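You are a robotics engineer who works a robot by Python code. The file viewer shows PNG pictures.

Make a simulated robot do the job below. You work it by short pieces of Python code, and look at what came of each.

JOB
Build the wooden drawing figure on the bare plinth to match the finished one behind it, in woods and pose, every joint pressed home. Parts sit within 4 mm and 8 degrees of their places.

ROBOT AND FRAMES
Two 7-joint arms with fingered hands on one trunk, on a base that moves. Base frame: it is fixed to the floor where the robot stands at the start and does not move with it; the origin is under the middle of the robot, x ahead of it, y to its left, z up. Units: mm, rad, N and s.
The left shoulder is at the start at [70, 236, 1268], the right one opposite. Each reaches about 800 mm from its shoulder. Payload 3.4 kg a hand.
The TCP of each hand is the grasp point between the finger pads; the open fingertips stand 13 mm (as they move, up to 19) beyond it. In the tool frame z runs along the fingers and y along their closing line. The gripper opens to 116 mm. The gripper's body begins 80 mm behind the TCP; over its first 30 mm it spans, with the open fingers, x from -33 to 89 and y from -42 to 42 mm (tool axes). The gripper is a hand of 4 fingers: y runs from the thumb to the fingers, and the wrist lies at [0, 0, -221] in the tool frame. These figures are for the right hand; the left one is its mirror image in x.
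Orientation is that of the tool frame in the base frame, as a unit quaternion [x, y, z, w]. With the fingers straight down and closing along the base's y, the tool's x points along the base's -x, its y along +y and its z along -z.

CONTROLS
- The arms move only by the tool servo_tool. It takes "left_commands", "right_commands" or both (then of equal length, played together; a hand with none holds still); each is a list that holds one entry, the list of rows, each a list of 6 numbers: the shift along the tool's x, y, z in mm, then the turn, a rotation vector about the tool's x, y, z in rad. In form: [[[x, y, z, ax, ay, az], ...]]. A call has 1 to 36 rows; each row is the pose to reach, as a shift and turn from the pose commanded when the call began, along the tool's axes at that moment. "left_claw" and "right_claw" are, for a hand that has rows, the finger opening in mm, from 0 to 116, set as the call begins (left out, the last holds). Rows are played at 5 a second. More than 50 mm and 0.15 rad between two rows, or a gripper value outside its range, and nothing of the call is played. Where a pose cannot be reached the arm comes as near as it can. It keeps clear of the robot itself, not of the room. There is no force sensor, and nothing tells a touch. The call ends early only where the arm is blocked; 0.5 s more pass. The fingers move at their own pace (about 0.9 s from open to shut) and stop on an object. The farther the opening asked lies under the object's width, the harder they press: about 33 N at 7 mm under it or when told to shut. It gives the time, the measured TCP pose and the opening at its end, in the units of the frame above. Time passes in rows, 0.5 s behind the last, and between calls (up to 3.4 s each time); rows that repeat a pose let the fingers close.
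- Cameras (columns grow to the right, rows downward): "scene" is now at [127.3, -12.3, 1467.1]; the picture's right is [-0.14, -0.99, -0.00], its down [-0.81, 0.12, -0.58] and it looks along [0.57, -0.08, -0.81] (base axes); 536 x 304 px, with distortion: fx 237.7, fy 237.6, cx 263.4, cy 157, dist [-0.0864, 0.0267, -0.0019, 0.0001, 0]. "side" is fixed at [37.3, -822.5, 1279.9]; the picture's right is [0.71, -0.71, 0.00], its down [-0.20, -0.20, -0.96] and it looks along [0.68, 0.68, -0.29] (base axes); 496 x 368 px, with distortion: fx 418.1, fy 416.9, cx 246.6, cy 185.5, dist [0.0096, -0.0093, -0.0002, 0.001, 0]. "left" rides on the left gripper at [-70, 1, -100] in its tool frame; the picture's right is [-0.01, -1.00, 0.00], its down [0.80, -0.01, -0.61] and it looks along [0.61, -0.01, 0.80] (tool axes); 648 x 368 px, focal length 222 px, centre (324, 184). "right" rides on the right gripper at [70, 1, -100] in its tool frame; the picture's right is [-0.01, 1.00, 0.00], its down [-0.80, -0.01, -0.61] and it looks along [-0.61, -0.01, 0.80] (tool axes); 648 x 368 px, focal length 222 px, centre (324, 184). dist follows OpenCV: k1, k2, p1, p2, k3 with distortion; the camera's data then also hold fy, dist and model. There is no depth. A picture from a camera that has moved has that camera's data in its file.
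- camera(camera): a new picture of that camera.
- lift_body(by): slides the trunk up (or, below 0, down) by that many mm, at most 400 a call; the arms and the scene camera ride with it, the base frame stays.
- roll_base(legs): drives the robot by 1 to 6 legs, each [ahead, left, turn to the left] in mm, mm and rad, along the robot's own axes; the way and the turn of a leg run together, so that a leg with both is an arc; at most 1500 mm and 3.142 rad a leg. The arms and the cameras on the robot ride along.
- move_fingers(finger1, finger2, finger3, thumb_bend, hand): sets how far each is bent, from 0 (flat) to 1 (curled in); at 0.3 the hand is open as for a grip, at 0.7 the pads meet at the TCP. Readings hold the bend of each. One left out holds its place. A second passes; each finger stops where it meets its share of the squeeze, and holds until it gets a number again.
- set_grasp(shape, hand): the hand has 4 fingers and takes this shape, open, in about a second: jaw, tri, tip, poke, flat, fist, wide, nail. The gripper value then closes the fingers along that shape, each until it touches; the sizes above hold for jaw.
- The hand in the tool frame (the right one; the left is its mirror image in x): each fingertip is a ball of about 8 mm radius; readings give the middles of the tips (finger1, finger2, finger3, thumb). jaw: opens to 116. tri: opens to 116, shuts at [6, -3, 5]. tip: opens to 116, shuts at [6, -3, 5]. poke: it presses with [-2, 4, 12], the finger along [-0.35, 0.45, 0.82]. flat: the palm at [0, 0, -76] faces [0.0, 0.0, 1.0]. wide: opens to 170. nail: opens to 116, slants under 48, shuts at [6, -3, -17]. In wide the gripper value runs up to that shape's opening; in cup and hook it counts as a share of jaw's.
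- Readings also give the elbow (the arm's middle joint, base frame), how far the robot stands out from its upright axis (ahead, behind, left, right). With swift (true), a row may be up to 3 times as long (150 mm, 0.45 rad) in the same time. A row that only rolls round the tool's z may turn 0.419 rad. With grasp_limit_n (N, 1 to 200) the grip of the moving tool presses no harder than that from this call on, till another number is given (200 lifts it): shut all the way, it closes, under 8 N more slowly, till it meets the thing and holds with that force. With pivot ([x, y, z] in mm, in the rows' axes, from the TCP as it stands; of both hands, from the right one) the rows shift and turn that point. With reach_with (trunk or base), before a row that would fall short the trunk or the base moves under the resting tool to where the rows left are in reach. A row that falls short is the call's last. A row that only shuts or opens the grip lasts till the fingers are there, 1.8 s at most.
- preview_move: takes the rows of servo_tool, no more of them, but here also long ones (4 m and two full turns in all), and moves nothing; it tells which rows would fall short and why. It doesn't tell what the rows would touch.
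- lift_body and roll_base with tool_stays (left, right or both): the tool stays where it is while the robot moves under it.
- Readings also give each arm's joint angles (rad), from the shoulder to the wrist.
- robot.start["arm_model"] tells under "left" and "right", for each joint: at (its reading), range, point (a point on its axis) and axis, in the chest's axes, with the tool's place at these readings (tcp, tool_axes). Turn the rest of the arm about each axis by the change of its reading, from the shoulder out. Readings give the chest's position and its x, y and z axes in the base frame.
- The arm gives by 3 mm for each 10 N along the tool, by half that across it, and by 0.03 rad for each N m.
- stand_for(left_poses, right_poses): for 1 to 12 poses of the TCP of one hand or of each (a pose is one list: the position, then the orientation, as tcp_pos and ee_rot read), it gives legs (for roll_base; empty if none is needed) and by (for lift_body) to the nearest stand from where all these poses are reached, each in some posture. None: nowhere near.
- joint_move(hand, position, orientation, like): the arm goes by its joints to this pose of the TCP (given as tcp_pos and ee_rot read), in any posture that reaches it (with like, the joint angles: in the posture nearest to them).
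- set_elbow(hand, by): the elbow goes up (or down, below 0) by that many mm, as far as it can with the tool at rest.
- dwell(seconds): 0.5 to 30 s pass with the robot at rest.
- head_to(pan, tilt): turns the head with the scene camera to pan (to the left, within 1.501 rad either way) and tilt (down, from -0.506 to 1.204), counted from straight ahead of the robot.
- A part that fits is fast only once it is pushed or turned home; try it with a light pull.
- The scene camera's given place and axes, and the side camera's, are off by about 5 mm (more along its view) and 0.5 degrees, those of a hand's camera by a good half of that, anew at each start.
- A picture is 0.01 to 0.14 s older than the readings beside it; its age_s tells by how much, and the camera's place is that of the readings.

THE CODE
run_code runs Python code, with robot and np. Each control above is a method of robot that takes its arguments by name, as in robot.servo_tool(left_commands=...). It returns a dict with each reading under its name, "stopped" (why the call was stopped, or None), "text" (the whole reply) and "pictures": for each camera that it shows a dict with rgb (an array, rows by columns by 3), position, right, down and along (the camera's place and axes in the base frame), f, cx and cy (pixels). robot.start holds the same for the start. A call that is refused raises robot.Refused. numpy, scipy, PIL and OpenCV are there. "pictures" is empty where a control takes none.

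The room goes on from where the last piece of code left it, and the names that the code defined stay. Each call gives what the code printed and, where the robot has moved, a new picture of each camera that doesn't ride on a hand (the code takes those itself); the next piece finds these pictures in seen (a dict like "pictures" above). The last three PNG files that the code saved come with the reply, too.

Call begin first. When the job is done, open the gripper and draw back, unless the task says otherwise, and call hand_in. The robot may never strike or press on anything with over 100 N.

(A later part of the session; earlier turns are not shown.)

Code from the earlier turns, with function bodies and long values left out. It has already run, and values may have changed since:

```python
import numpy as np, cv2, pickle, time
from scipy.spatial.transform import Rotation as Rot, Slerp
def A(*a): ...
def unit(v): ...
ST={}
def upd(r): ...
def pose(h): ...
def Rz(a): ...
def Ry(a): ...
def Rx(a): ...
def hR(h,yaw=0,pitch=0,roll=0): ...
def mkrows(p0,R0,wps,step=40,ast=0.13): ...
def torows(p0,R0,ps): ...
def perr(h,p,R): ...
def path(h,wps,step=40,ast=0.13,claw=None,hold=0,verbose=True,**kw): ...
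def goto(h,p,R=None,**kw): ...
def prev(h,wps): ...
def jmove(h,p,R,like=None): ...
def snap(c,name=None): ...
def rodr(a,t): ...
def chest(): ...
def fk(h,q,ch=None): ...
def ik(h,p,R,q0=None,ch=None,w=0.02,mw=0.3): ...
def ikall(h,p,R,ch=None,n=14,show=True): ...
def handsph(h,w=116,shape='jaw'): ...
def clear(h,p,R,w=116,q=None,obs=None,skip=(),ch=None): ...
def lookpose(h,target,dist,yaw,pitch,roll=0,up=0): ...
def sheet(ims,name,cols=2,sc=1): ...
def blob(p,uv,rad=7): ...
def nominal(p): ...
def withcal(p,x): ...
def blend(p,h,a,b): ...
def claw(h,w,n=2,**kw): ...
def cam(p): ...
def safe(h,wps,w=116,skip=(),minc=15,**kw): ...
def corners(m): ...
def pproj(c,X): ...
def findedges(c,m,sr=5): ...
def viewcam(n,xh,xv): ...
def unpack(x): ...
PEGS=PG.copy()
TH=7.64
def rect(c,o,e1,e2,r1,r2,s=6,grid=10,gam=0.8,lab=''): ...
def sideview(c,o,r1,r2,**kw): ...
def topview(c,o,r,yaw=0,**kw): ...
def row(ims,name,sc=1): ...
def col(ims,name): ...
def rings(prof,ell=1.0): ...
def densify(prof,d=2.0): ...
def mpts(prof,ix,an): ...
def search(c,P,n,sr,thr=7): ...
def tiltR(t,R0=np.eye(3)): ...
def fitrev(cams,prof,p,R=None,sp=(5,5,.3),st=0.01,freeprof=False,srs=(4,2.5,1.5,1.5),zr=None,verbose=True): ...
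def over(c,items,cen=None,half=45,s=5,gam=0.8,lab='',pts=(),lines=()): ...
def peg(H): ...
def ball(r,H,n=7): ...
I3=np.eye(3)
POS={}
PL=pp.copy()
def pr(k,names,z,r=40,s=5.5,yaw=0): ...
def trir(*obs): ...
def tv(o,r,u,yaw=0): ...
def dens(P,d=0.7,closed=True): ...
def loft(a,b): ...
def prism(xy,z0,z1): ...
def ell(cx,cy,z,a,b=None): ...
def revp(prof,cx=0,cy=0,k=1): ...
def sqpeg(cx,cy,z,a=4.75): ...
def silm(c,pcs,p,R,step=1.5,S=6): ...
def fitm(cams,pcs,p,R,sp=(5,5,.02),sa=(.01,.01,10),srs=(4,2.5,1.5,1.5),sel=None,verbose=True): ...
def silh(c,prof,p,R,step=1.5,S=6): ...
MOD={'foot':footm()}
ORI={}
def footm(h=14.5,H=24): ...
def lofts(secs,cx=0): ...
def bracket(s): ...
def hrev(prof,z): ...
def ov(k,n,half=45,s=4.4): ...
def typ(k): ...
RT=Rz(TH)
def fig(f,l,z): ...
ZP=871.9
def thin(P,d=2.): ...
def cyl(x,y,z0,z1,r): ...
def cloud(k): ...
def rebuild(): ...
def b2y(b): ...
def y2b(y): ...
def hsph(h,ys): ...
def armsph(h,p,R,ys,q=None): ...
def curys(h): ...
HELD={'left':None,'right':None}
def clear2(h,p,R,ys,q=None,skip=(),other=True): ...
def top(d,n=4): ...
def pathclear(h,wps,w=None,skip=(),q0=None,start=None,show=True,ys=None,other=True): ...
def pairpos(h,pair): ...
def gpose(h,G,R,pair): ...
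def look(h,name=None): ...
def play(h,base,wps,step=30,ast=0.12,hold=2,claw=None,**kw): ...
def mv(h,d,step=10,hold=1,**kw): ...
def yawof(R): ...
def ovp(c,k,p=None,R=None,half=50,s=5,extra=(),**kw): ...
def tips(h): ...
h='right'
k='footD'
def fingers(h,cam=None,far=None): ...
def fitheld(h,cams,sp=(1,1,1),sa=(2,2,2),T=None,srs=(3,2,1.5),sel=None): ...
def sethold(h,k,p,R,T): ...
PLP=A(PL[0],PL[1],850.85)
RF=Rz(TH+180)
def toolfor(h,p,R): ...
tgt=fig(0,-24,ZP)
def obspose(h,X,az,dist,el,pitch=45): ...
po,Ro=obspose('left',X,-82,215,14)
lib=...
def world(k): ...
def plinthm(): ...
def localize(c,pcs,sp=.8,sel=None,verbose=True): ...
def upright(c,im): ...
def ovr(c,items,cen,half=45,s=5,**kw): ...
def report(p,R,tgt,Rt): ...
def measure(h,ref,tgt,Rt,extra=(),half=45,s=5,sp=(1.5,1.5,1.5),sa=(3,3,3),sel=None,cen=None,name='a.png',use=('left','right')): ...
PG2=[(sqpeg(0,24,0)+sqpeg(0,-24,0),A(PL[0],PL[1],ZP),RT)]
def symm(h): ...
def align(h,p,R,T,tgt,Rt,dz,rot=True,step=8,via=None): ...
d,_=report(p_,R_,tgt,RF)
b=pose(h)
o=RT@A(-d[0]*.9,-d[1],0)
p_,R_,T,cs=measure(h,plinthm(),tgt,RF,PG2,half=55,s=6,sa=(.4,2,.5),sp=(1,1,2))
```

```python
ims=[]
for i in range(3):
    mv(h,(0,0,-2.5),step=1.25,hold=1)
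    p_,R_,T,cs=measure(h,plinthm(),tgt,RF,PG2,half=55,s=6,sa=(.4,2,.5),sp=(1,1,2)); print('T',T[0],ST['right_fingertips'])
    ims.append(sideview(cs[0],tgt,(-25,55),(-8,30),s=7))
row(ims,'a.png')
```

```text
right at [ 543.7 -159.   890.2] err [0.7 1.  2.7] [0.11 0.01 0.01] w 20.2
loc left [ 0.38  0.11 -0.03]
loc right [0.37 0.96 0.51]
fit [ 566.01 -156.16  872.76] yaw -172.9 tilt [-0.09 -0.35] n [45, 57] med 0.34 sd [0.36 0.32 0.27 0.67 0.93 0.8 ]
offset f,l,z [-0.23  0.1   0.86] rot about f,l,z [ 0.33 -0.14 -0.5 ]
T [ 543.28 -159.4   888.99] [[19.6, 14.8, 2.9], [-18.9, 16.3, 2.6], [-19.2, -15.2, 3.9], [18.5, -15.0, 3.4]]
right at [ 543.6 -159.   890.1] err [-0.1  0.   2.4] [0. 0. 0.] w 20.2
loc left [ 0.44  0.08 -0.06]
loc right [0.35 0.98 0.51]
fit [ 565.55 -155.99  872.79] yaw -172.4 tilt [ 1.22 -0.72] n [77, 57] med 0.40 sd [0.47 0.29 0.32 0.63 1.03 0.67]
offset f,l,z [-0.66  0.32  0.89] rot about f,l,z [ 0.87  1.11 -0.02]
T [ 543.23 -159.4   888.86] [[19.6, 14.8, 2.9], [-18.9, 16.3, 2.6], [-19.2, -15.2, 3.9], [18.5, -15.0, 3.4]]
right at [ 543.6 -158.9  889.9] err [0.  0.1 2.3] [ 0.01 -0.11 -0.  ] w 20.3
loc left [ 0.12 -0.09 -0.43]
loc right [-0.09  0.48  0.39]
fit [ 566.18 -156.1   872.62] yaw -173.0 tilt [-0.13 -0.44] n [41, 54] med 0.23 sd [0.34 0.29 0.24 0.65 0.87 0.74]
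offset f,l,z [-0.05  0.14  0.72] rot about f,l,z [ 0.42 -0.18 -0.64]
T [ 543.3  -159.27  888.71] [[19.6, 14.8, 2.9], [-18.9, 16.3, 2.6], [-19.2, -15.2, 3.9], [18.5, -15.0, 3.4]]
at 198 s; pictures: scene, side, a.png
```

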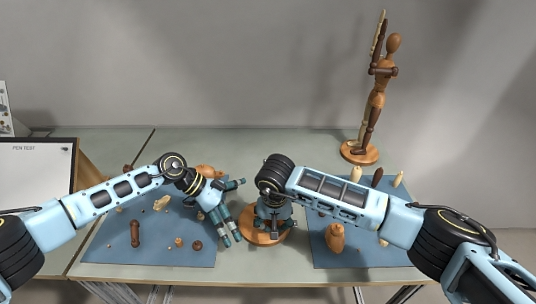

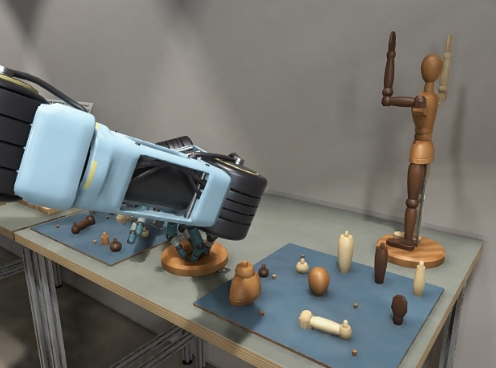

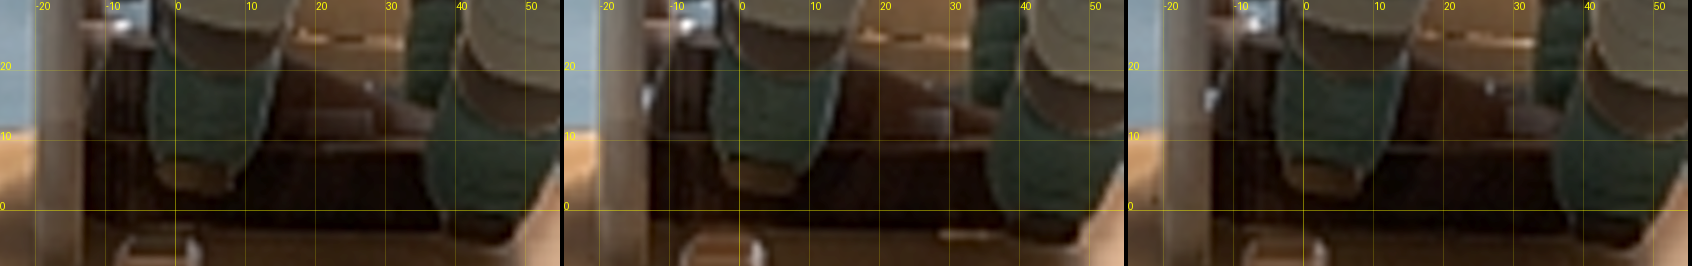

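```python
ims=[]
for dz in(5,2.5):
    mv(h,(0,0,dz),step=1.25,hold=1)
    p_,R_,T,cs=measure(h,plinthm(),tgt,RF,PG2,half=55,s=6,sa=(.4,2,.5),sp=(1,1,2)); print('T',T[0],ST['right_fingertips'])
    ims.append(sideview(cs[0],tgt,(-25,55),(-8,30),s=7,gam=.6))
row(ims,'a.png')
```

```text
right at [ 543.7 -158.9  890.2] err [ 0.1  0.  -4.7] [-0.13  0.22 -0.01] w 20.3
loc left [-0.05 -0.44 -0.32]
loc right [-0.34  0.89  0.62]
fit [ 565.03 -156.05  872.99] yaw -173.2 tilt [ 1.66 -0.54] n [77, 58] med 0.24 sd [0.37 0.27 0.23 0.62 0.73 0.66]
offset f,l,z [-1.18  0.34  1.09] rot about f,l,z [ 0.75  1.58 -0.86]
T [ 543.31 -159.24  889.03] [[19.6, 14.8, 2.9], [-20.2, 15.1, 2.7], [-19.2, -15.2, 3.9], [18.5, -15.0, 3.4]]
right at [ 543.7 -158.9  890.4] err [ 0.   0.  -2.3] [-0.12  0.11 -0.01] w 20.3
loc left [-0.05 -0.57 -0.4 ]
loc right [-0.39  0.87  0.63]
fit [ 565.32 -156.29  872.83] yaw -171.8 tilt [1.62 0.05] n [72, 47] med 0.33 sd [0.39 0.31 0.24 0.67 0.75 0.74]
offset f,l,z [-0.93  0.06  0.93] rot about f,l,z [0.18 1.61 0.59]
T [ 543.34 -159.2   889.18] [[19.6, 14.8, 2.9], [-20.2, 15.1, 2.7], [-19.2, -15.2, 3.9], [18.5, -15.0, 3.4]]
at 200 s; pictures: scene, side, a.png
```

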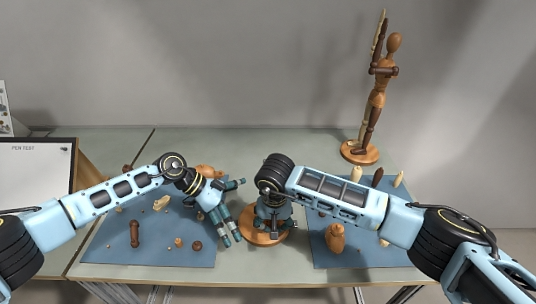

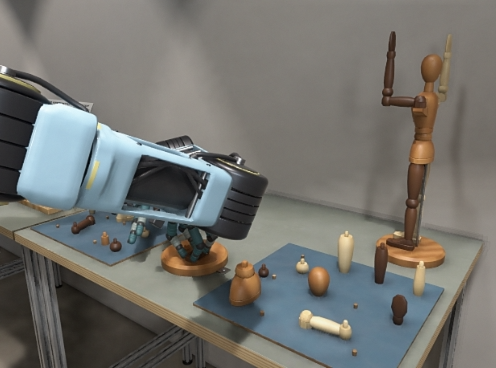

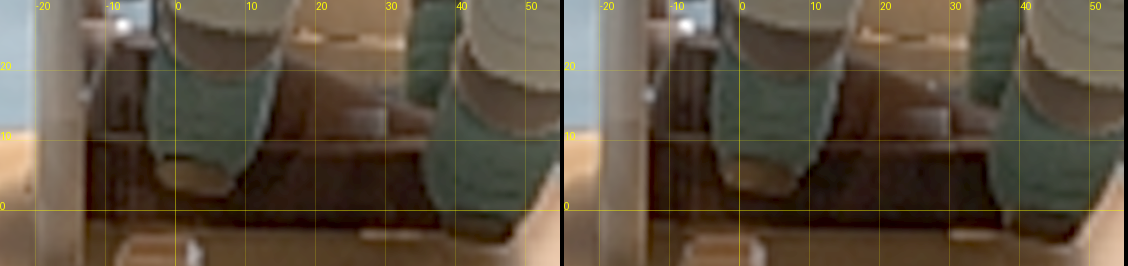

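```python
mv(h,(0,0,1.7),step=1,hold=1); print(look(h)['T'][0])
mv(h,(0,0,-4),step=2,hold=1); print(look(h)['T'][0])
claw(h,36,4); HELD[h]=None; POS[k],ORI[k]=tgt.copy(),RF.copy(); rebuild(); print(ST['right_fingertips'])
b=pose(h); play(h,b,[(b[0]+RT@A(-3,0,20),b[1]),(b[0]+RT@A(-30,-10,70),b[1])],step=8)
cs=[localize(look(x),plinthm()) for x in('left','right')]
p_,R_=fitm(cs,MOD['foot'],tgt,RF,sp=(2,2,2),sa=(2,2,3)); report(p_,R_,tgt,RF)
row([ovr(c,[(MOD['foot'],tgt,RF)],tgt+RT@A(-15,0,15),half=55,s=6,gam=.6) for c in cs],'a.png')
```

```text
right at [ 543.7 -158.9  890.5] err [ 0.   0.  -1.6] [0. 0. 0.] w 20.2
[ 542.95 -158.41  889.92]
right at [ 543.7 -158.9  890.3] err [0.  0.  3.8] [ 0.01 -0.11 -0.  ] w 20.3
[ 542.97 -158.39  889.74]
[[18.6, 25.9, 3.4], [-18.5, 25.7, 4.8], [-19.2, -25.8, 5.3], [18.7, -26.4, 4.9]]
right at [ 515.7 -173.1  957.6] err [-1.2  0.7 -2.1] [ 0.01 -0.11 -0.  ] w 35.9
loc left [-0.18 -0.4  -1.03]
loc right [-0.73  0.21 -0.63]
fit [ 566.44 -155.91  872.93] yaw -167.9 tilt [-0.6  -1.41] n [103, 30] med 0.18 sd [0.25 0.43 0.21 1.07 0.66 2.12]
offset f,l,z [0.23 0.29 1.03] rot about f,l,z [ 1.29 -0.83  4.45]
at 206 s; pictures: scene, side, a.png
```

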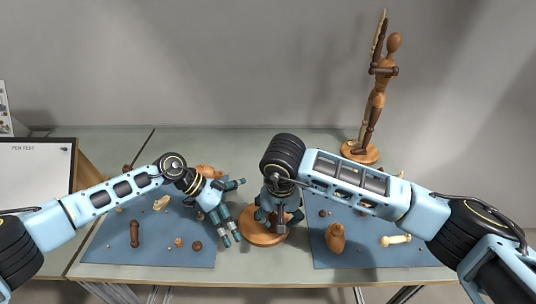

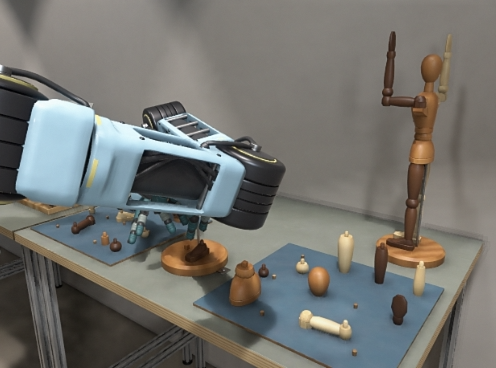

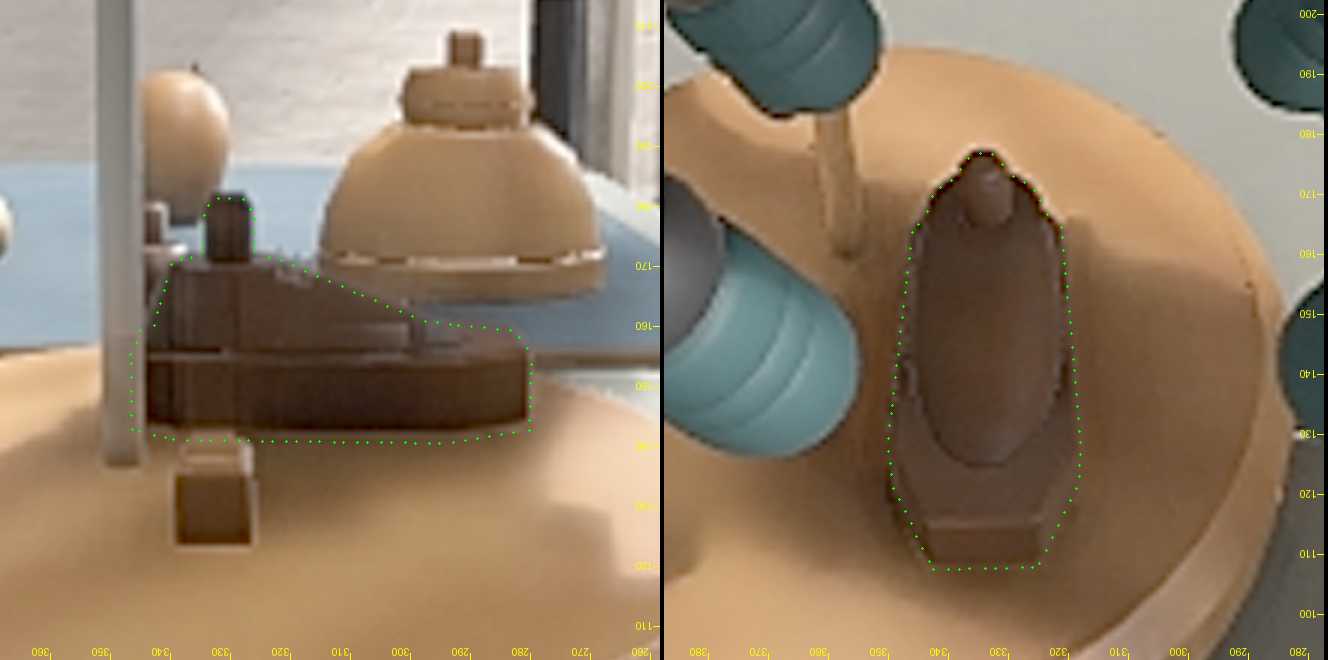

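```python
safe('right',[(A(500,-260,1020),pose('right')[1]),(A(520,-370,1060),hR('right',40,30,170))],minc=3); print(ST['right_joint angles'])
safe('left',[(po+A(-5,35,60),Ro),(A(520,60,1040),hR('left',-70,35,-179))],minc=3)
safe('left',[(A(510,90,1060),hR('left',-40,20,-90))]); safe('left',[(A(510,110,1060),hR('left',-20,10,0))]); print(ST['left_joint angles'])
upd(robot.set_grasp(shape='jaw',hand='left')); upd(robot.set_grasp(shape='wide',hand='right'))
h='left';k='footL'
Rg=hR(h,yawof(ORI[k])-180,6.8,180); pg,_=gpose(h,POS[k]+ORI[k]@A(1.5,0,14.6),Rg,'far'); print(top(clear2(h,pg,Rg,(23.5,23.5))))
c0,C0=chest()
for df,dl,dz in[(0,100,0),(40,80,0),(50,120,0),(60,120,40),(80,100,40)]:
    ch=(c0+RT@A(df,dl,dz),C0); print(df,dl,dz)
    for hh,(p,R),q0 in[(h,(pg,Rg),ST['left_joint angles']),(h,(pg+A(0,0,70),Rg),ST['left_joint angles']),(h,gpose(h,fig(0,24,ZP+15),hR(h,TH,9,180),'far'),[1.04,.23,-1.21,1.37,-2.26,1.58,2.58]),('right',obspose('right',fig(-5,24,885),80,225,22),[1.15,.67,-1.4,1.35,-1.15,1,.4])]:
        q,e,mg=ik(hh,p,R,A(q0),ch,w=.05); print('   ',hh,q,'%.1f %.2f'%(e,mg))
```

```text
clear [('rod', 40.1), ('footD', 58.8), ('otherarm', 64.6), ('plinth', 77.3)] ikerr 0.0 margin 0.22 q [ 1.31  1.36 -1.19  2.21 -1.68  1.2   1.69]
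right at [ 521.1 -371.2 1062.7] err [ 1.1 -1.2  2.7] [0.21 0.36 0.05] w 35.9
[1.087, 1.33, -0.934, 2.218, -1.709, 1.267, 1.698]
clear [('chest', 51.4), ('elbowL', 52.1), ('table', 58.3), ('kneeD', 67.2)] ikerr 0.0 margin 0.78 q [ 1.4   1.04 -1.35  1.63 -1.21  1.22  0.71]
left at [ 520.2   58.4 1042.8] err [ 0.2 -1.6  2.8] [-0.02  0.15  0.07] w 169.9
clear [('chest', 121.8), ('rod', 142.4), ('neck', 143.3), ('uarmD', 147.3)] ikerr 0.0 margin 0.63 q [ 1.52  1.06 -1.38  1.79 -1.53  1.37 -0.1 ]
left at [ 511.1   92.  1059.2] err [ 1.1  2.  -0.8] [0.15 0.03 0.23] w 169.9
clear [('rod', 135.8), ('uarmD', 149.3), ('easel', 157.6), ('neck', 160.4)] ikerr 0.0 margin 0.44 q [ 1.56  0.96 -1.4   1.7  -1.6   1.56 -1.32]
left at [ 509.4  111.4 1058.4] err [-0.6  1.4 -1.6] [-0.06  0.11 -0.24] w 169.9
[1.541, 0.97, -1.386, 1.716, -1.607, 1.562, -1.321]
[('mpegs', 0.5), ('table', 1.7), ('footL', 3.3), ('shinL', 16.7)]
0 100 0
    left [ 1.32  0.11 -1.52  0.33 -1.7   1.46 -1.82] 0.1 0.29
    left [ 1.46  0.27 -1.59  0.63 -1.61  1.57 -1.68] 0.0 0.43
    left [ 1.13 -0.13 -1.31  0.97 -2.24  1.49  2.62] 0.0 0.27
    right [ 1.12  1.09 -1.39  1.72 -1.19  0.8   0.64] 0.0 0.79
40 80 0
    left [ 1.31  0.47 -1.55  0.95 -1.7   1.47 -1.55] 0.0 0.54
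    left [ 1.46  0.53 -1.6   1.07 -1.61  1.57 -1.5 ] 0.0 0.44
    left [ 0.96 -0.01 -1.19  1.3  -2.41  1.65  2.68] 0.0 0.32
    right [ 1.11  1.17 -1.43  1.92 -1.3   0.72  0.79] 0.0 0.59
50 120 0
    left [ 1.31  0.43 -1.56  1.02 -1.71  1.48 -1.44] 0.0 0.53
    left [ 1.46  0.49 -1.61  1.13 -1.6   1.57 -1.4 ] 0.0 0.44
    left [ 0.99 -0.14 -1.23  1.18 -2.41  1.62  2.72] 0.0 0.27
    right [ 1.09  1.28 -1.42  1.92 -1.18  0.74  0.63] 0.0 0.59
60 120 40
    left [ 1.24  0.42 -1.58  1.   -1.74  1.4  -1.44] 0.0 0.60
    left [ 1.35  0.5  -1.55  1.15 -1.69  1.53 -1.38] 0.0 0.48
    left [ 0.92 -0.13 -1.27  1.15 -2.45  1.55  2.73] 0.0 0.27
    right [ 1.01  1.26 -1.46  1.9  -1.18  0.66  0.55] 0.0 0.62
80 100 40
    left [ 1.23  0.55 -1.59  1.16 -1.74  1.4  -1.4 ] 0.0 0.61
    left [ 1.35  0.62 -1.56  1.3  -1.69  1.53 -1.35] 0.0 0.48
    left [ 0.86 -0.03 -1.26  1.33 -2.49  1.61  2.77] 0.0 0.23
    right [ 1.01  1.28 -1.49  1.99 -1.29  0.6   0.67] 0.0 0.52
at 218 s; pictures: scene, side
```

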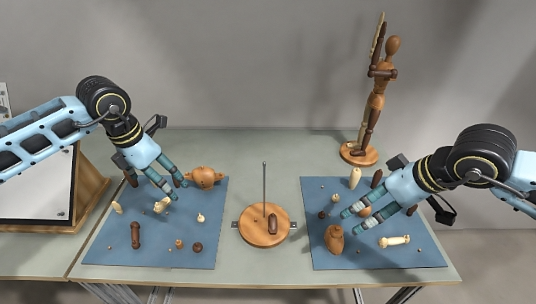

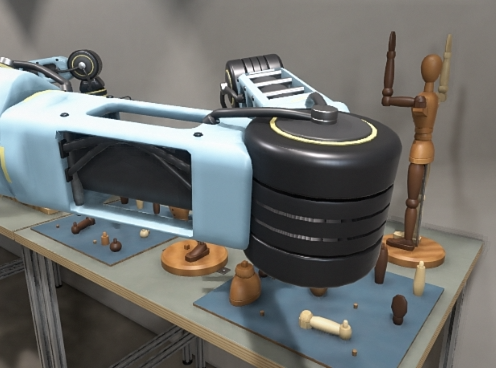

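```python
def roll(df,dl,dth=0):
    r=upd(robot.roll_base(legs=[[float(df),float(dl),float(dth)]])); x,y,t=ST['robot x, y, heading']; print('base',x,y,t,'fig',RT.T@(A(x,y,0)-A(PL[0],PL[1],0)),r['stopped'],'chest z',ST['chest position'][2])
roll(35,60); claw(h,31,2)
if safe(h,[(pg+A(0,0,140),Rg),(pg+A(0,0,60),Rg),(pg+A(0,0,28),Rg)],minc=5,hold=2,step=20):
    c=look(h); p_,R_=fitm([c],MOD['foot'],POS[k],ORI[k],srs=(3,2,1.5)); print(POS[k],ST['left_joint angles'])
    row([c['rgb'],ovp(c,k,p_,R_,half=61,s=3,pts=list(tips(h))+[PEGS[2]])],'a.png')
```

```text
base 55.1 -136.5 0.134 fig [-503.99   63.51    0.  ] None chest z 1227.6
clear [('footL', 14.4), ('shinL', 20.7), ('mpegs', 25.1), ('table', 29.7)] ikerr 0.0 margin 0.31 q [ 1.43  0.52 -1.68  0.98 -1.57  1.47 -1.58]
left at [585.3 185.6 902.9] err [-0.09 -3.01  1.87] [ 0.09 -0.19 -0.02] w 31.0
fit [565.33 194.98 856.11] yaw -19.0 tilt [-0. -0.] n [150] med 0.28 sd [0.14 0.15 0.04 0.02 0.02 0.46]
[565.65 195.51 856.11] [1.36, 0.534, -1.541, 1.005, -1.686, 1.524, -1.567]
at 225 s; pictures: scene, side, a.png
```

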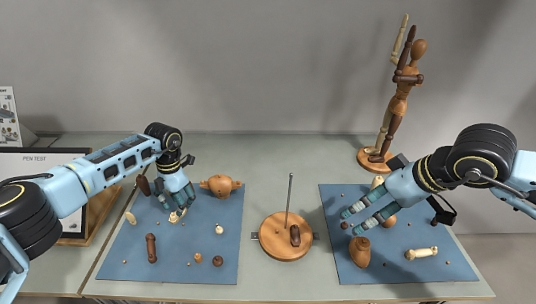

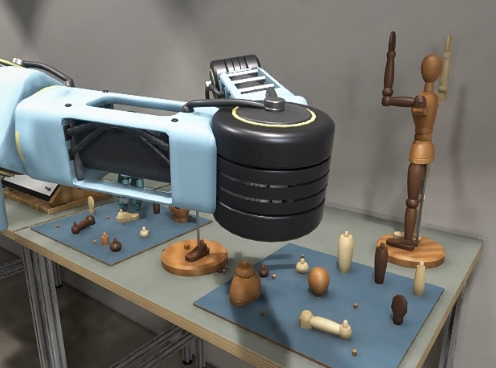

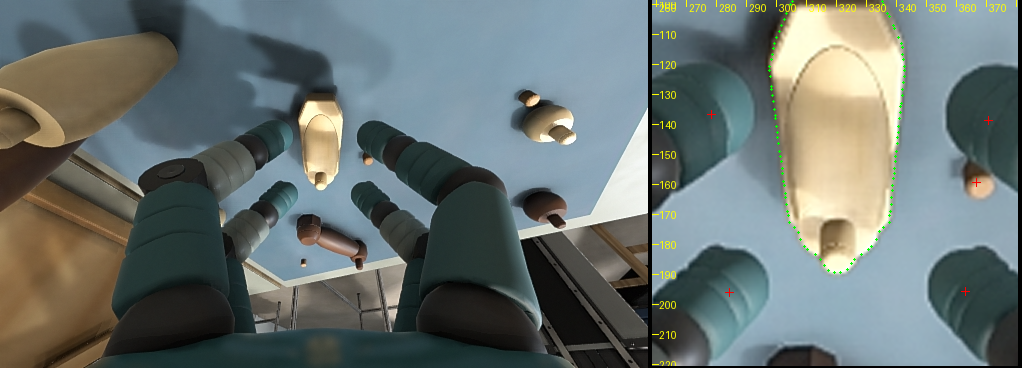

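```python
def seepart(h,k,free=True):
    c=look(h); p,R=fitm([c],MOD[typ(k)],POS[k],ORI[k],srs=(3,2,1.5),sa=(.01,.01,5 if free else .01))
    P,n,G=silm(c,MOD[typ(k)],p,R); E,ok=search(c,P,n,1.5); good=ok.mean()
    if np.linalg.norm(p-POS[k])>3.5 or good<0.25: print('PART NOT WHERE EXPECTED',good); row([c['rgb']],'a.png'); raise RuntimeError('moved')
    return c,p,R
def descend(h,k,gfun,offs,free=True,step=6):
    for o in offs:
        c,p,R=seepart(h,k,free); pg,Rg=gfun(p,R); play(h,c['T'],[(pg+A(o),Rg)],step=step)
    c,p,R=seepart(h,k,free); pg,Rg=gfun(p,R); e=c['T'][0]-pg; print('grasp error (tool axes)',Rg.T@e,'world',e)
    return c,p,R
def gf(p,R): 
    Rg=hR(h,yawof(R)-180,6.8,180); return gpose(h,p+R@A(1.5,0.3,14.7),Rg,'far')
c,p_,R_=descend(h,k,gf,[(0,0,14),(0,0,0)],step=4)
ims=[ovp(c,k,p_,R_,half=61,s=4,pts=tips(h))]
claw(h,0,5); print(ST['left_fingertips'],ST['left_width'])
sethold(h,k,p_,R_,c['T'])
mv(h,(0,0,24),step=6)
c=look(h); p_,R_,T=fitheld(h,[c]); print(ST['left_fingertips'],ST['left_width']); ims.append(ovp(c,k,p_,R_,half=61,s=4,pts=tips(h))); row(ims,'a.png')
```

```text
fit [565.32 194.98 856.11] yaw -18.9 tilt [-0. -0.] n [146] med 0.28 sd [0.14 0.15 0.04 0.02 0.02 0.44]
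left at [586.  189.7 883.8] err [ 0.8   1.22 -3.33] [ 0.14 -0.08  0.14] w 31.0
fit [566.35 195.38 856.1 ] yaw -19.8 tilt [-0. -0.] n [158] med 0.45 sd [0.18 0.16 0.04 0.02 0.02 0.45]
left at [584.9 188.8 873.6] err [-1.22  0.24  0.48] [-0.25 -0.01  0.26] w 31.0
fit [565.34 196.33 856.11] yaw -19.5 tilt [-0. -0.] n [170] med 0.34 sd [0.12 0.13 0.04 0.02 0.02 0.37]
grasp error (tool axes) [-0.05 -0.01 -1.34] world [ 0.19 -0.08  1.32]
[[-18.9, 15.7, 4.3], [19.2, 16.5, 4.4], [18.7, -14.7, 4.0], [-20.2, -13.4, 2.8]] 19.0
in hand [18.82 -0.24 20.69]
left at [586.8 190.1 898.1] err [ 0.9  1.9 -0.6] [-0.25 -0.07  0.01] w 19.3
fit [565.92 196.28 879.64] yaw -17.7 tilt [-1.66  2.88] n [119] med 0.34 sd [0.64 0.47 0.39 1.17 1.31 0.67]
[[-18.9, 15.7, 4.3], [19.2, 16.5, 4.4], [18.7, -14.7, 4.0], [-19.8, -14.2, 3.5]] 19.3
at 231 s; pictures: scene, side, a.png
```

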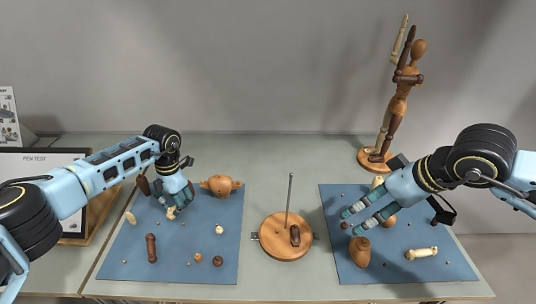

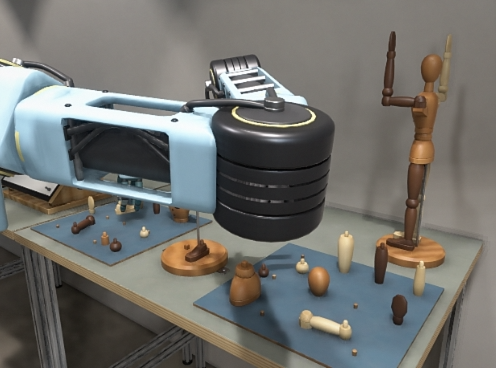

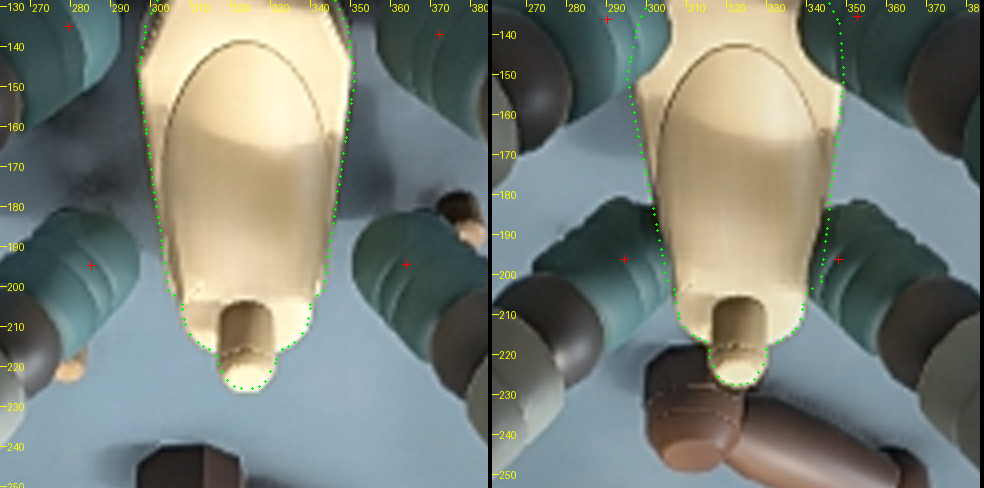

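```python
sethold(h,k,p_,R_,T); symm(h); tgt=fig(0,24,ZP)
Rt_=hR(h,TH,9.5,180); pt_=tgt-Rt_@HELD[h][1]; print(top(clear2(h,pt_,Rt_,(16,16)),4),top(clear2(h,pt_,Rt_,(26,26)),4))
p0,R0=pose(h); ok=safe(h,[(p0+A(-10,0,90),R0)],minc=5)
for w in[(A(545,150,1000),hR(h,230,3,180)),(A(510,80,990),hR(h,300,3,180)),(A(490,0,980),hR(h,355,8,180)),(pt_+RT@A(-40,0,60),Rt_),(pt_+RT@A(-20,0,40),Rt_)]:
    ok=ok and safe(h,[w],minc=5,hold=1); print(ST['left_joint angles'])
for az in(72,80,90):
    po,Ro=obspose('right',fig(-5,24,888),az,228,20); print(az,top(clear2('right',po,Ro,(94,94))))
```

```text
in hand [19.39 -0.76 20.78]
[('plinth', 0.3), ('footD', 6.3), ('rod', 7.2), ('table', 17.0)] [('footD', -0.4), ('plinth', 0.3), ('rod', 6.1), ('table', 17.0)]
clear [('shinL', 25.5), ('mpegs', 32.6), ('table', 39.6), ('foreD', 46.2)] ikerr 0.0 margin 0.35 q [ 1.53  0.61 -1.56  1.13 -1.59  1.66 -1.53]
left at [572.8 190.3 987.5] err [-4.   0.2 -0.6] [ 0.11 -0.02 -0.01] w 19.3
clear [('shinL', 83.6), ('foreD', 85.6), ('chest', 99.3), ('uarmD', 100.7)] ikerr 0.0 margin 0.33 q [ 1.57  0.76 -1.59  1.47 -1.52  1.56 -0.13]
left at [ 547.4  148.3 1001.8] err [ 2.4 -1.7  1.8] [-0.42  0.09 -0.04] w 19.3
[1.45, 0.759, -1.414, 1.473, -1.607, 1.637, -0.129]
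clear [('elbowL', 86.3), ('neck', 93.4), ('kneeD', 99.9), ('mpegs', 107.1)] ikerr 0.0 margin 0.38 q [ 1.45  0.76 -1.47  1.75 -1.65  1.55  1.37]
left at [510.3  79.7 989.3] err [ 0.3 -0.3 -0.7] [ 0.51 -0.07 -0.25] w 18.8
[1.388, 0.759, -1.408, 1.759, -1.691, 1.581, 1.368]
clear [('kneeD', 78.3), ('elbowL', 84.5), ('neck', 88.8), ('rod', 97.6)] ikerr 0.0 margin 0.39 q [ 1.34  0.6  -1.42  1.9  -1.87  1.58  2.62]
left at [489.6  -0.7 981.8] err [-0.4 -0.7  1.8] [-0.13 -0.03  0.28] w 18.7
[1.323, 0.606, -1.401, 1.906, -1.876, 1.588, 2.618]
clear [('rod', 40.0), ('footD', 52.2), ('plinth', 59.9), ('otherarm', 64.8)] ikerr 0.0 margin 0.06 q [ 1.19  0.17 -1.37  1.62 -2.11  1.68  2.94]
left at [ 499.4 -118.   949. ] err [ 1.43 -0.28 -0.19] [-0.27 -0.18 -0.07] w 18.8
[1.306, 0.19, -1.487, 1.634, -1.997, 1.587, 2.99]
clear [('rod', 22.7), ('footD', 33.4), ('plinth', 39.9), ('table', 57.0)] ikerr 0.0 margin 0.07 q [ 1.22  0.16 -1.44  1.52 -2.08  1.58  2.89]
left at [ 517.8 -115.5  929.6] err [ 0.01 -0.44  0.41] [ 0.28 -0.03  0.1 ] w 18.8
[1.286, 0.169, -1.508, 1.538, -2.016, 1.541, 2.929]
72 [('pelvis', 32.4), ('otherarm', 35.1), ('elbowD', 65.8), ('table', 76.4)]
80 [('pelvis', 22.8), ('otherarm', 31.2), ('elbowD', 72.9), ('table', 76.4)]
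90 [('pelvis', 24.2), ('otherarm', 29.8), ('table', 76.4), ('plinth', 80.5)]
at 243 s; pictures: scene, side
```

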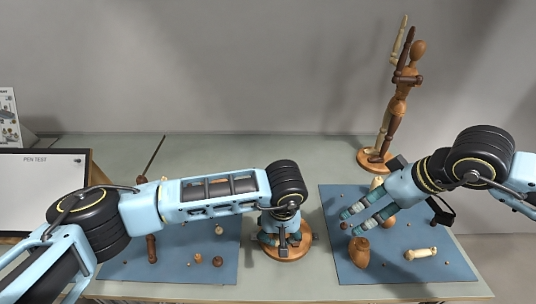

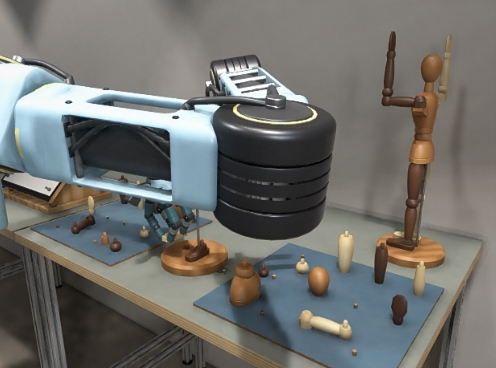

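```python
po,Ro=obspose('right',fig(-5,24,888),84,228,19)
if safe('right',[(po+A(-10,-50,60),Ro),(po,Ro)],minc=10,hold=1):
    ref=plinthm()+world('footD')
    p_,R_,T,cs=measure(h,ref,tgt,RF,PG2,half=55,s=6,sa=(.5,3,.6),cen=tgt+RT@A(-25,0,35))
```

```text
clear [('pelvis', 19.1), ('otherarm', 31.1), ('table', 72.7), ('elbowD', 73.8)] ikerr 0.0 margin 0.32 q [ 0.81  1.04 -1.07  1.83 -1.41  0.89  0.73]
right at [ 547.3 -206.1  940.5] err [ 1.36 -1.83 -0.52] [ 0.03 -0.1   0.08] w 168.3
loc left [-0.01 -0.72 -0.53]
loc right [-0.84 -0.59 -0.23]
fit [ 540.85 -111.28  911.48] yaw -173.0 tilt [ 2.17 -0.06] n [95, 75] med 0.27 sd [0.28 0.33 0.24 0.71 0.64 0.61]
offset f,l,z [-19.2   -0.08  39.58] rot about f,l,z [ 0.34  2.15 -0.61]
at 246 s; pictures: scene, side, a.png
```

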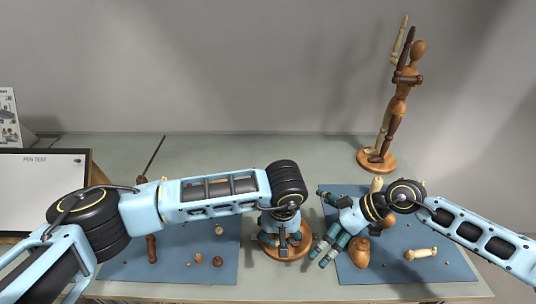

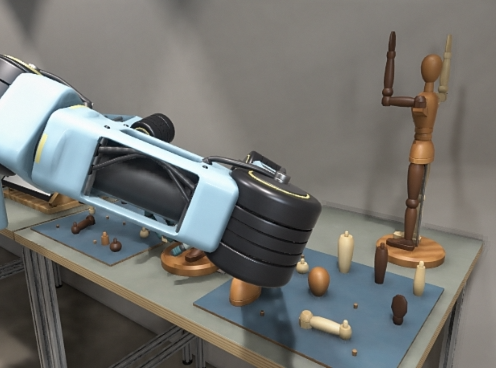

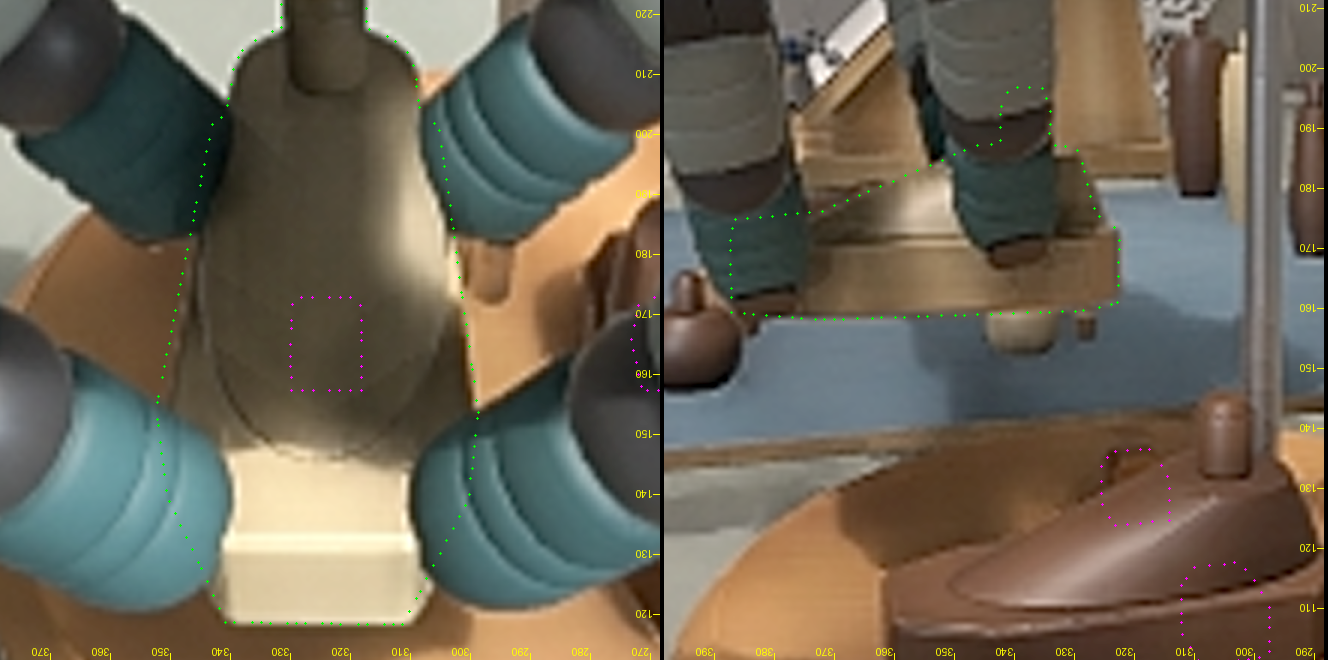

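```python
sethold(h,k,p_,R_,T)
align(h,p_,R_,T,tgt,RF,14,via=A(0,0,12))
p_,R_,T,cs=measure(h,ref,tgt,RF,PG2,half=55,s=6,sa=(.4,1,.5),sp=(1,1,1)); print(ST['left_joint angles'])
```

```text
in hand [20.25 -0.57 22.05]
left at [ 535.9 -111.1  901. ] err [-0.01  1.62 -2.4 ] [-0.12  0.4  -0.17] w 18.8
loc left [-0.08 -0.43 -0.01]
loc right [-0.77 -0.63 -0.27]
fit [ 559.45 -107.67  883.34] yaw -173.0 tilt [0.98 0.34] n [97, 66] med 0.26 sd [0.3  0.27 0.25 0.59 0.73 0.48]
offset f,l,z [-0.29  1.03 11.44] rot about f,l,z [-0.21  1.02 -0.63]
[1.25, 0.154, -1.543, 1.456, -2.077, 1.459, 2.899]
at 248 s; pictures: scene, side, a.png
```

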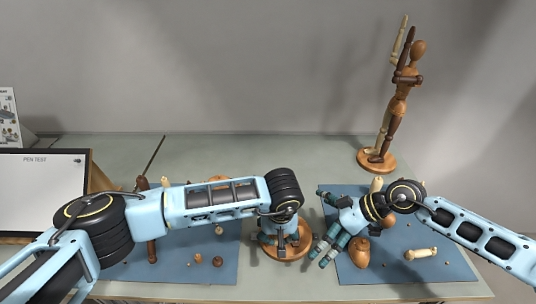

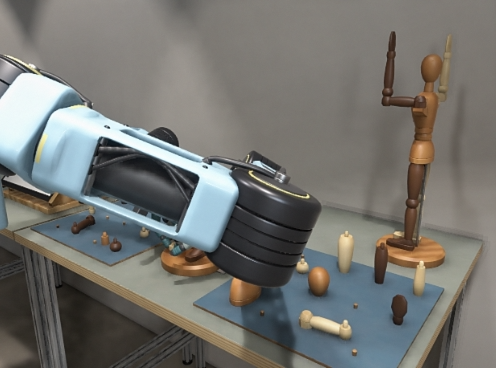

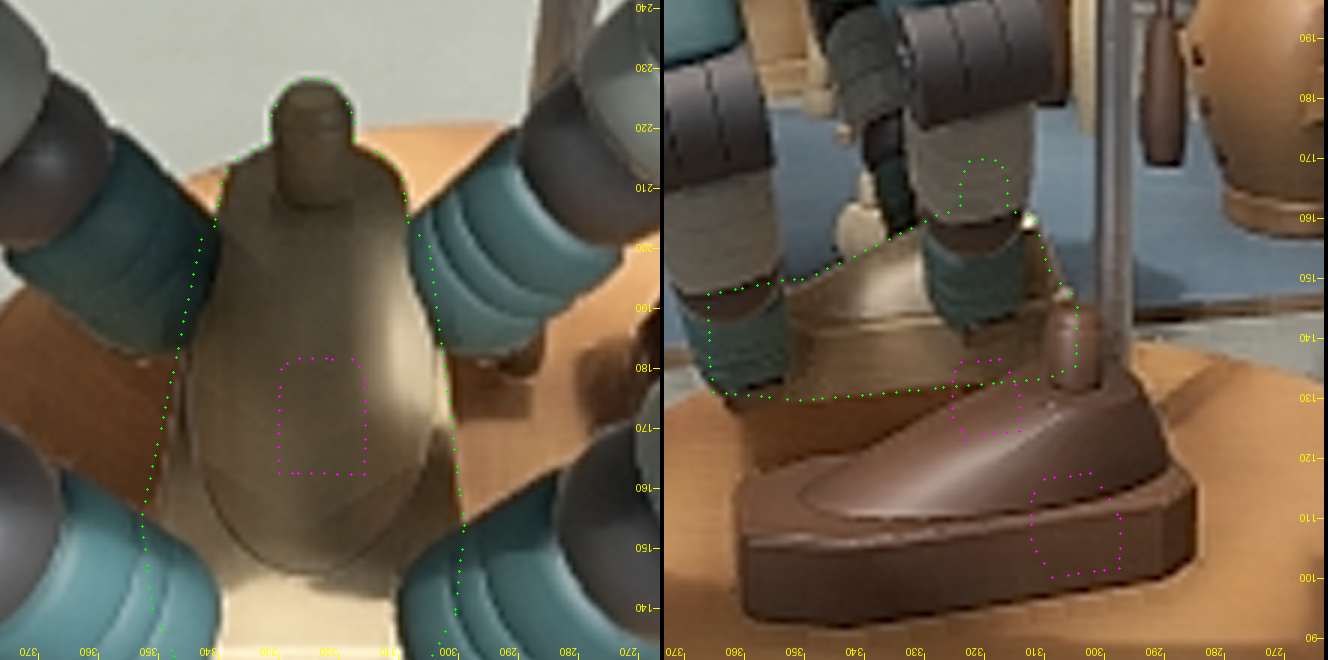

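```python
def zest(h): return look(h)['T'][0]
def lower(h,d,dz,step=2):
    b=pose(h); o=RT@A(-d[0],-d[1],0)
    play(h,b,[(b[0]+o,b[1]),(b[0]+o,b[1]),(b[0]+o+A(0,0,-dz),b[1])],step=step,hold=1)
d,_=report(p_,R_,tgt,RF); lower(h,d,8)
p_,R_,T,cs=measure(h,ref,tgt,RF,PG2,half=55,s=6,sa=(.4,1,.5),sp=(1,1,2)); d,_=report(p_,R_,tgt,RF)
if d[2]<5.5:
    mv(h,(0,0,-d[2]-4),step=1.5); p_,R_,T,cs=measure(h,ref,tgt,RF,PG2,half=55,s=6,sa=(.4,1,.5),sp=(1,1,2)); print('pressed',T[0])
    mv(h,(0,0,4+3.5),step=1.5); p_,R_,T,cs=measure(h,ref,tgt,RF,PG2,half=55,s=6,sa=(.4,1,.5),sp=(1,1,2)); print('pulled',T[0])
    mv(h,(0,0,-3.5),step=1.5)
```

```text
offset f,l,z [-0.29  1.03 11.44] rot about f,l,z [-0.21  1.02 -0.63]
left at [ 535.7 -111.8  892.1] err [-0.62  0.28 -0.9 ] [ 0.01 -0.11 -0.  ] w 18.8
loc left [ 0.79 -0.49 -0.52]
loc right [-0.81 -0.58 -0.31]
fit [ 559.85 -107.98  874.95] yaw -171.9 tilt [0.38 0.17] n [108, 65] med 0.27 sd [0.27 0.26 0.27 0.59 0.62 0.48]
offset f,l,z [0.07 0.67 3.05] rot about f,l,z [-0.12  0.4   0.51]
offset f,l,z [0.07 0.67 3.05] rot about f,l,z [-0.12  0.4   0.51]
left at [ 535.6 -112.2  889.9] err [-0.1  -0.4   4.85] [0.11 0.01 0.01] w 18.8
loc left [ 0.86 -0.92 -0.32]
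loc right [-0.87 -0.7  -0.3 ]
fit [ 559.21 -108.66  872.6 ] yaw -172.1 tilt [2.18 0.11] n [105, 53] med 0.26 sd [0.3  0.28 0.22 0.61 0.66 0.48]
offset f,l,z [-0.65  0.08  0.7 ] rot about f,l,z [0.19 2.17 0.29]
pressed [ 535.71 -112.24  890.32]
left at [ 534.3 -112.3  890.3] err [-1.3 -0.1 -7.1] [-0.11  0.22 -0.24] w 18.7
loc left [-0.78 -0.61  0.2 ]
loc right [-0.04  0.22 -0.21]
fit [ 559.35 -108.68  872.38] yaw -172.1 tilt [2.65 0.27] n [105, 59] med 0.28 sd [0.3  0.27 0.24 0.6  0.65 0.45]
offset f,l,z [-0.52  0.04  0.48] rot about f,l,z [0.09 2.66 0.23]
pulled [ 535.74 -112.19  890.71]
left at [ 534.2 -112.3  890. ] err [-0.1  0.   3.2] [0.1  0.01 0.12] w 18.7
at 253 s; pictures: scene, side, a.png
```

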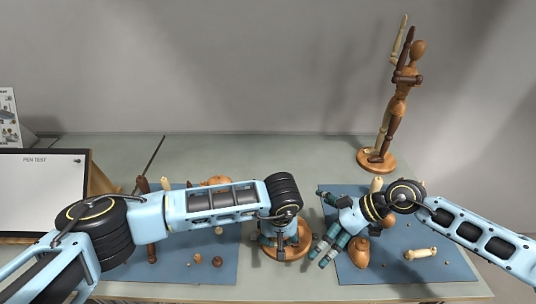

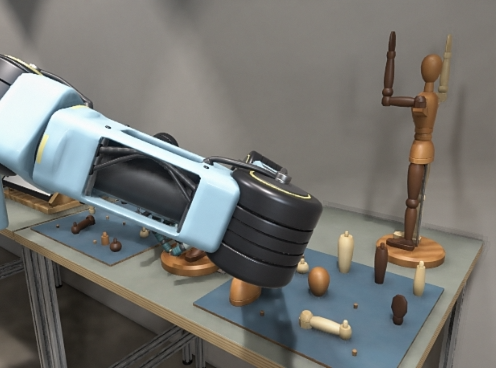

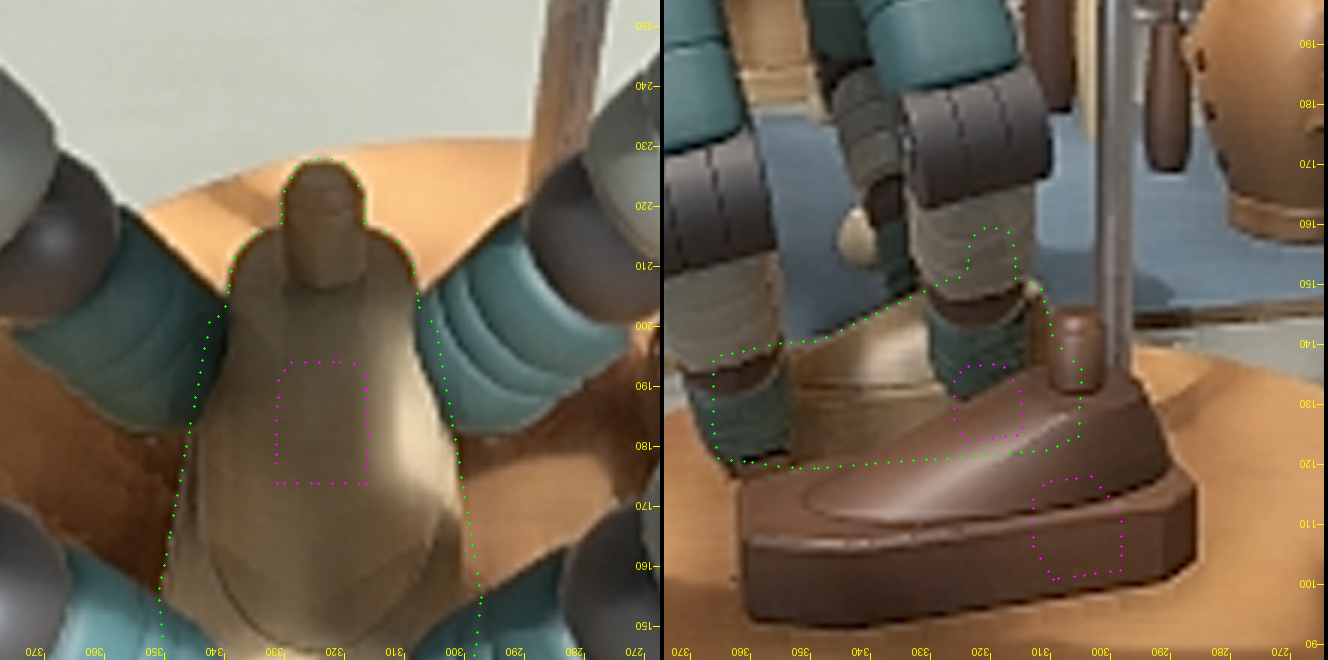

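```python
claw(h,31,4); HELD[h]=None; POS[k],ORI[k]=tgt.copy(),RF.copy(); rebuild()
b=pose(h); play(h,b,[(b[0]+RT@A(-3,0,25),b[1]),(b[0]+RT@A(-25,0,55),b[1])],step=8); print(ST['left_joint angles'])
cs=[localize(look(x),plinthm()) for x in('left','right')]
row([ovr(c,[(MOD['foot'],POS['footL'],RF),(MOD['foot'],POS['footD'],RF)],fig(-15,0,ZP+15),half=66,s=5,gam=.7) for c in cs],'a.png')
for kk in('footL','footD'): p_,R_=fitm(cs,MOD['foot'],POS[kk],RF,sp=(2,2,2),sa=(2,2,3)); report(p_,R_,POS[kk],RF)
```

```text
left at [ 510.8 -113.   944.7] err [ 0.08  0.42 -1.  ] [ 0.01 -0.11 -0.  ] w 31.5
[1.299, 0.197, -1.492, 1.618, -2.035, 1.569, 2.979]
loc left [-0.87 -0.68  0.05]
loc right [-0.18 -1.08  0.06]
fit [ 559.6  -108.44  872.75] yaw -172.7 tilt [ 1.08 -0.74] n [102, 83] med 0.26 sd [0.29 0.38 0.28 1.16 0.76 0.72]
offset f,l,z [-0.23  0.25  0.85] rot about f,l,z [ 0.88  0.97 -0.38]
fit [ 566.31 -156.35  873.28] yaw -172.3 tilt [-0.14  0.89] n [55, 122] med 0.25 sd [0.19 0.36 0.25 1.1  0.51 0.59]
offset f,l,z [ 0.05 -0.13  1.38] rot about f,l,z [-0.9  -0.02  0.09]
at 257 s; pictures: scene, side, a.png
```

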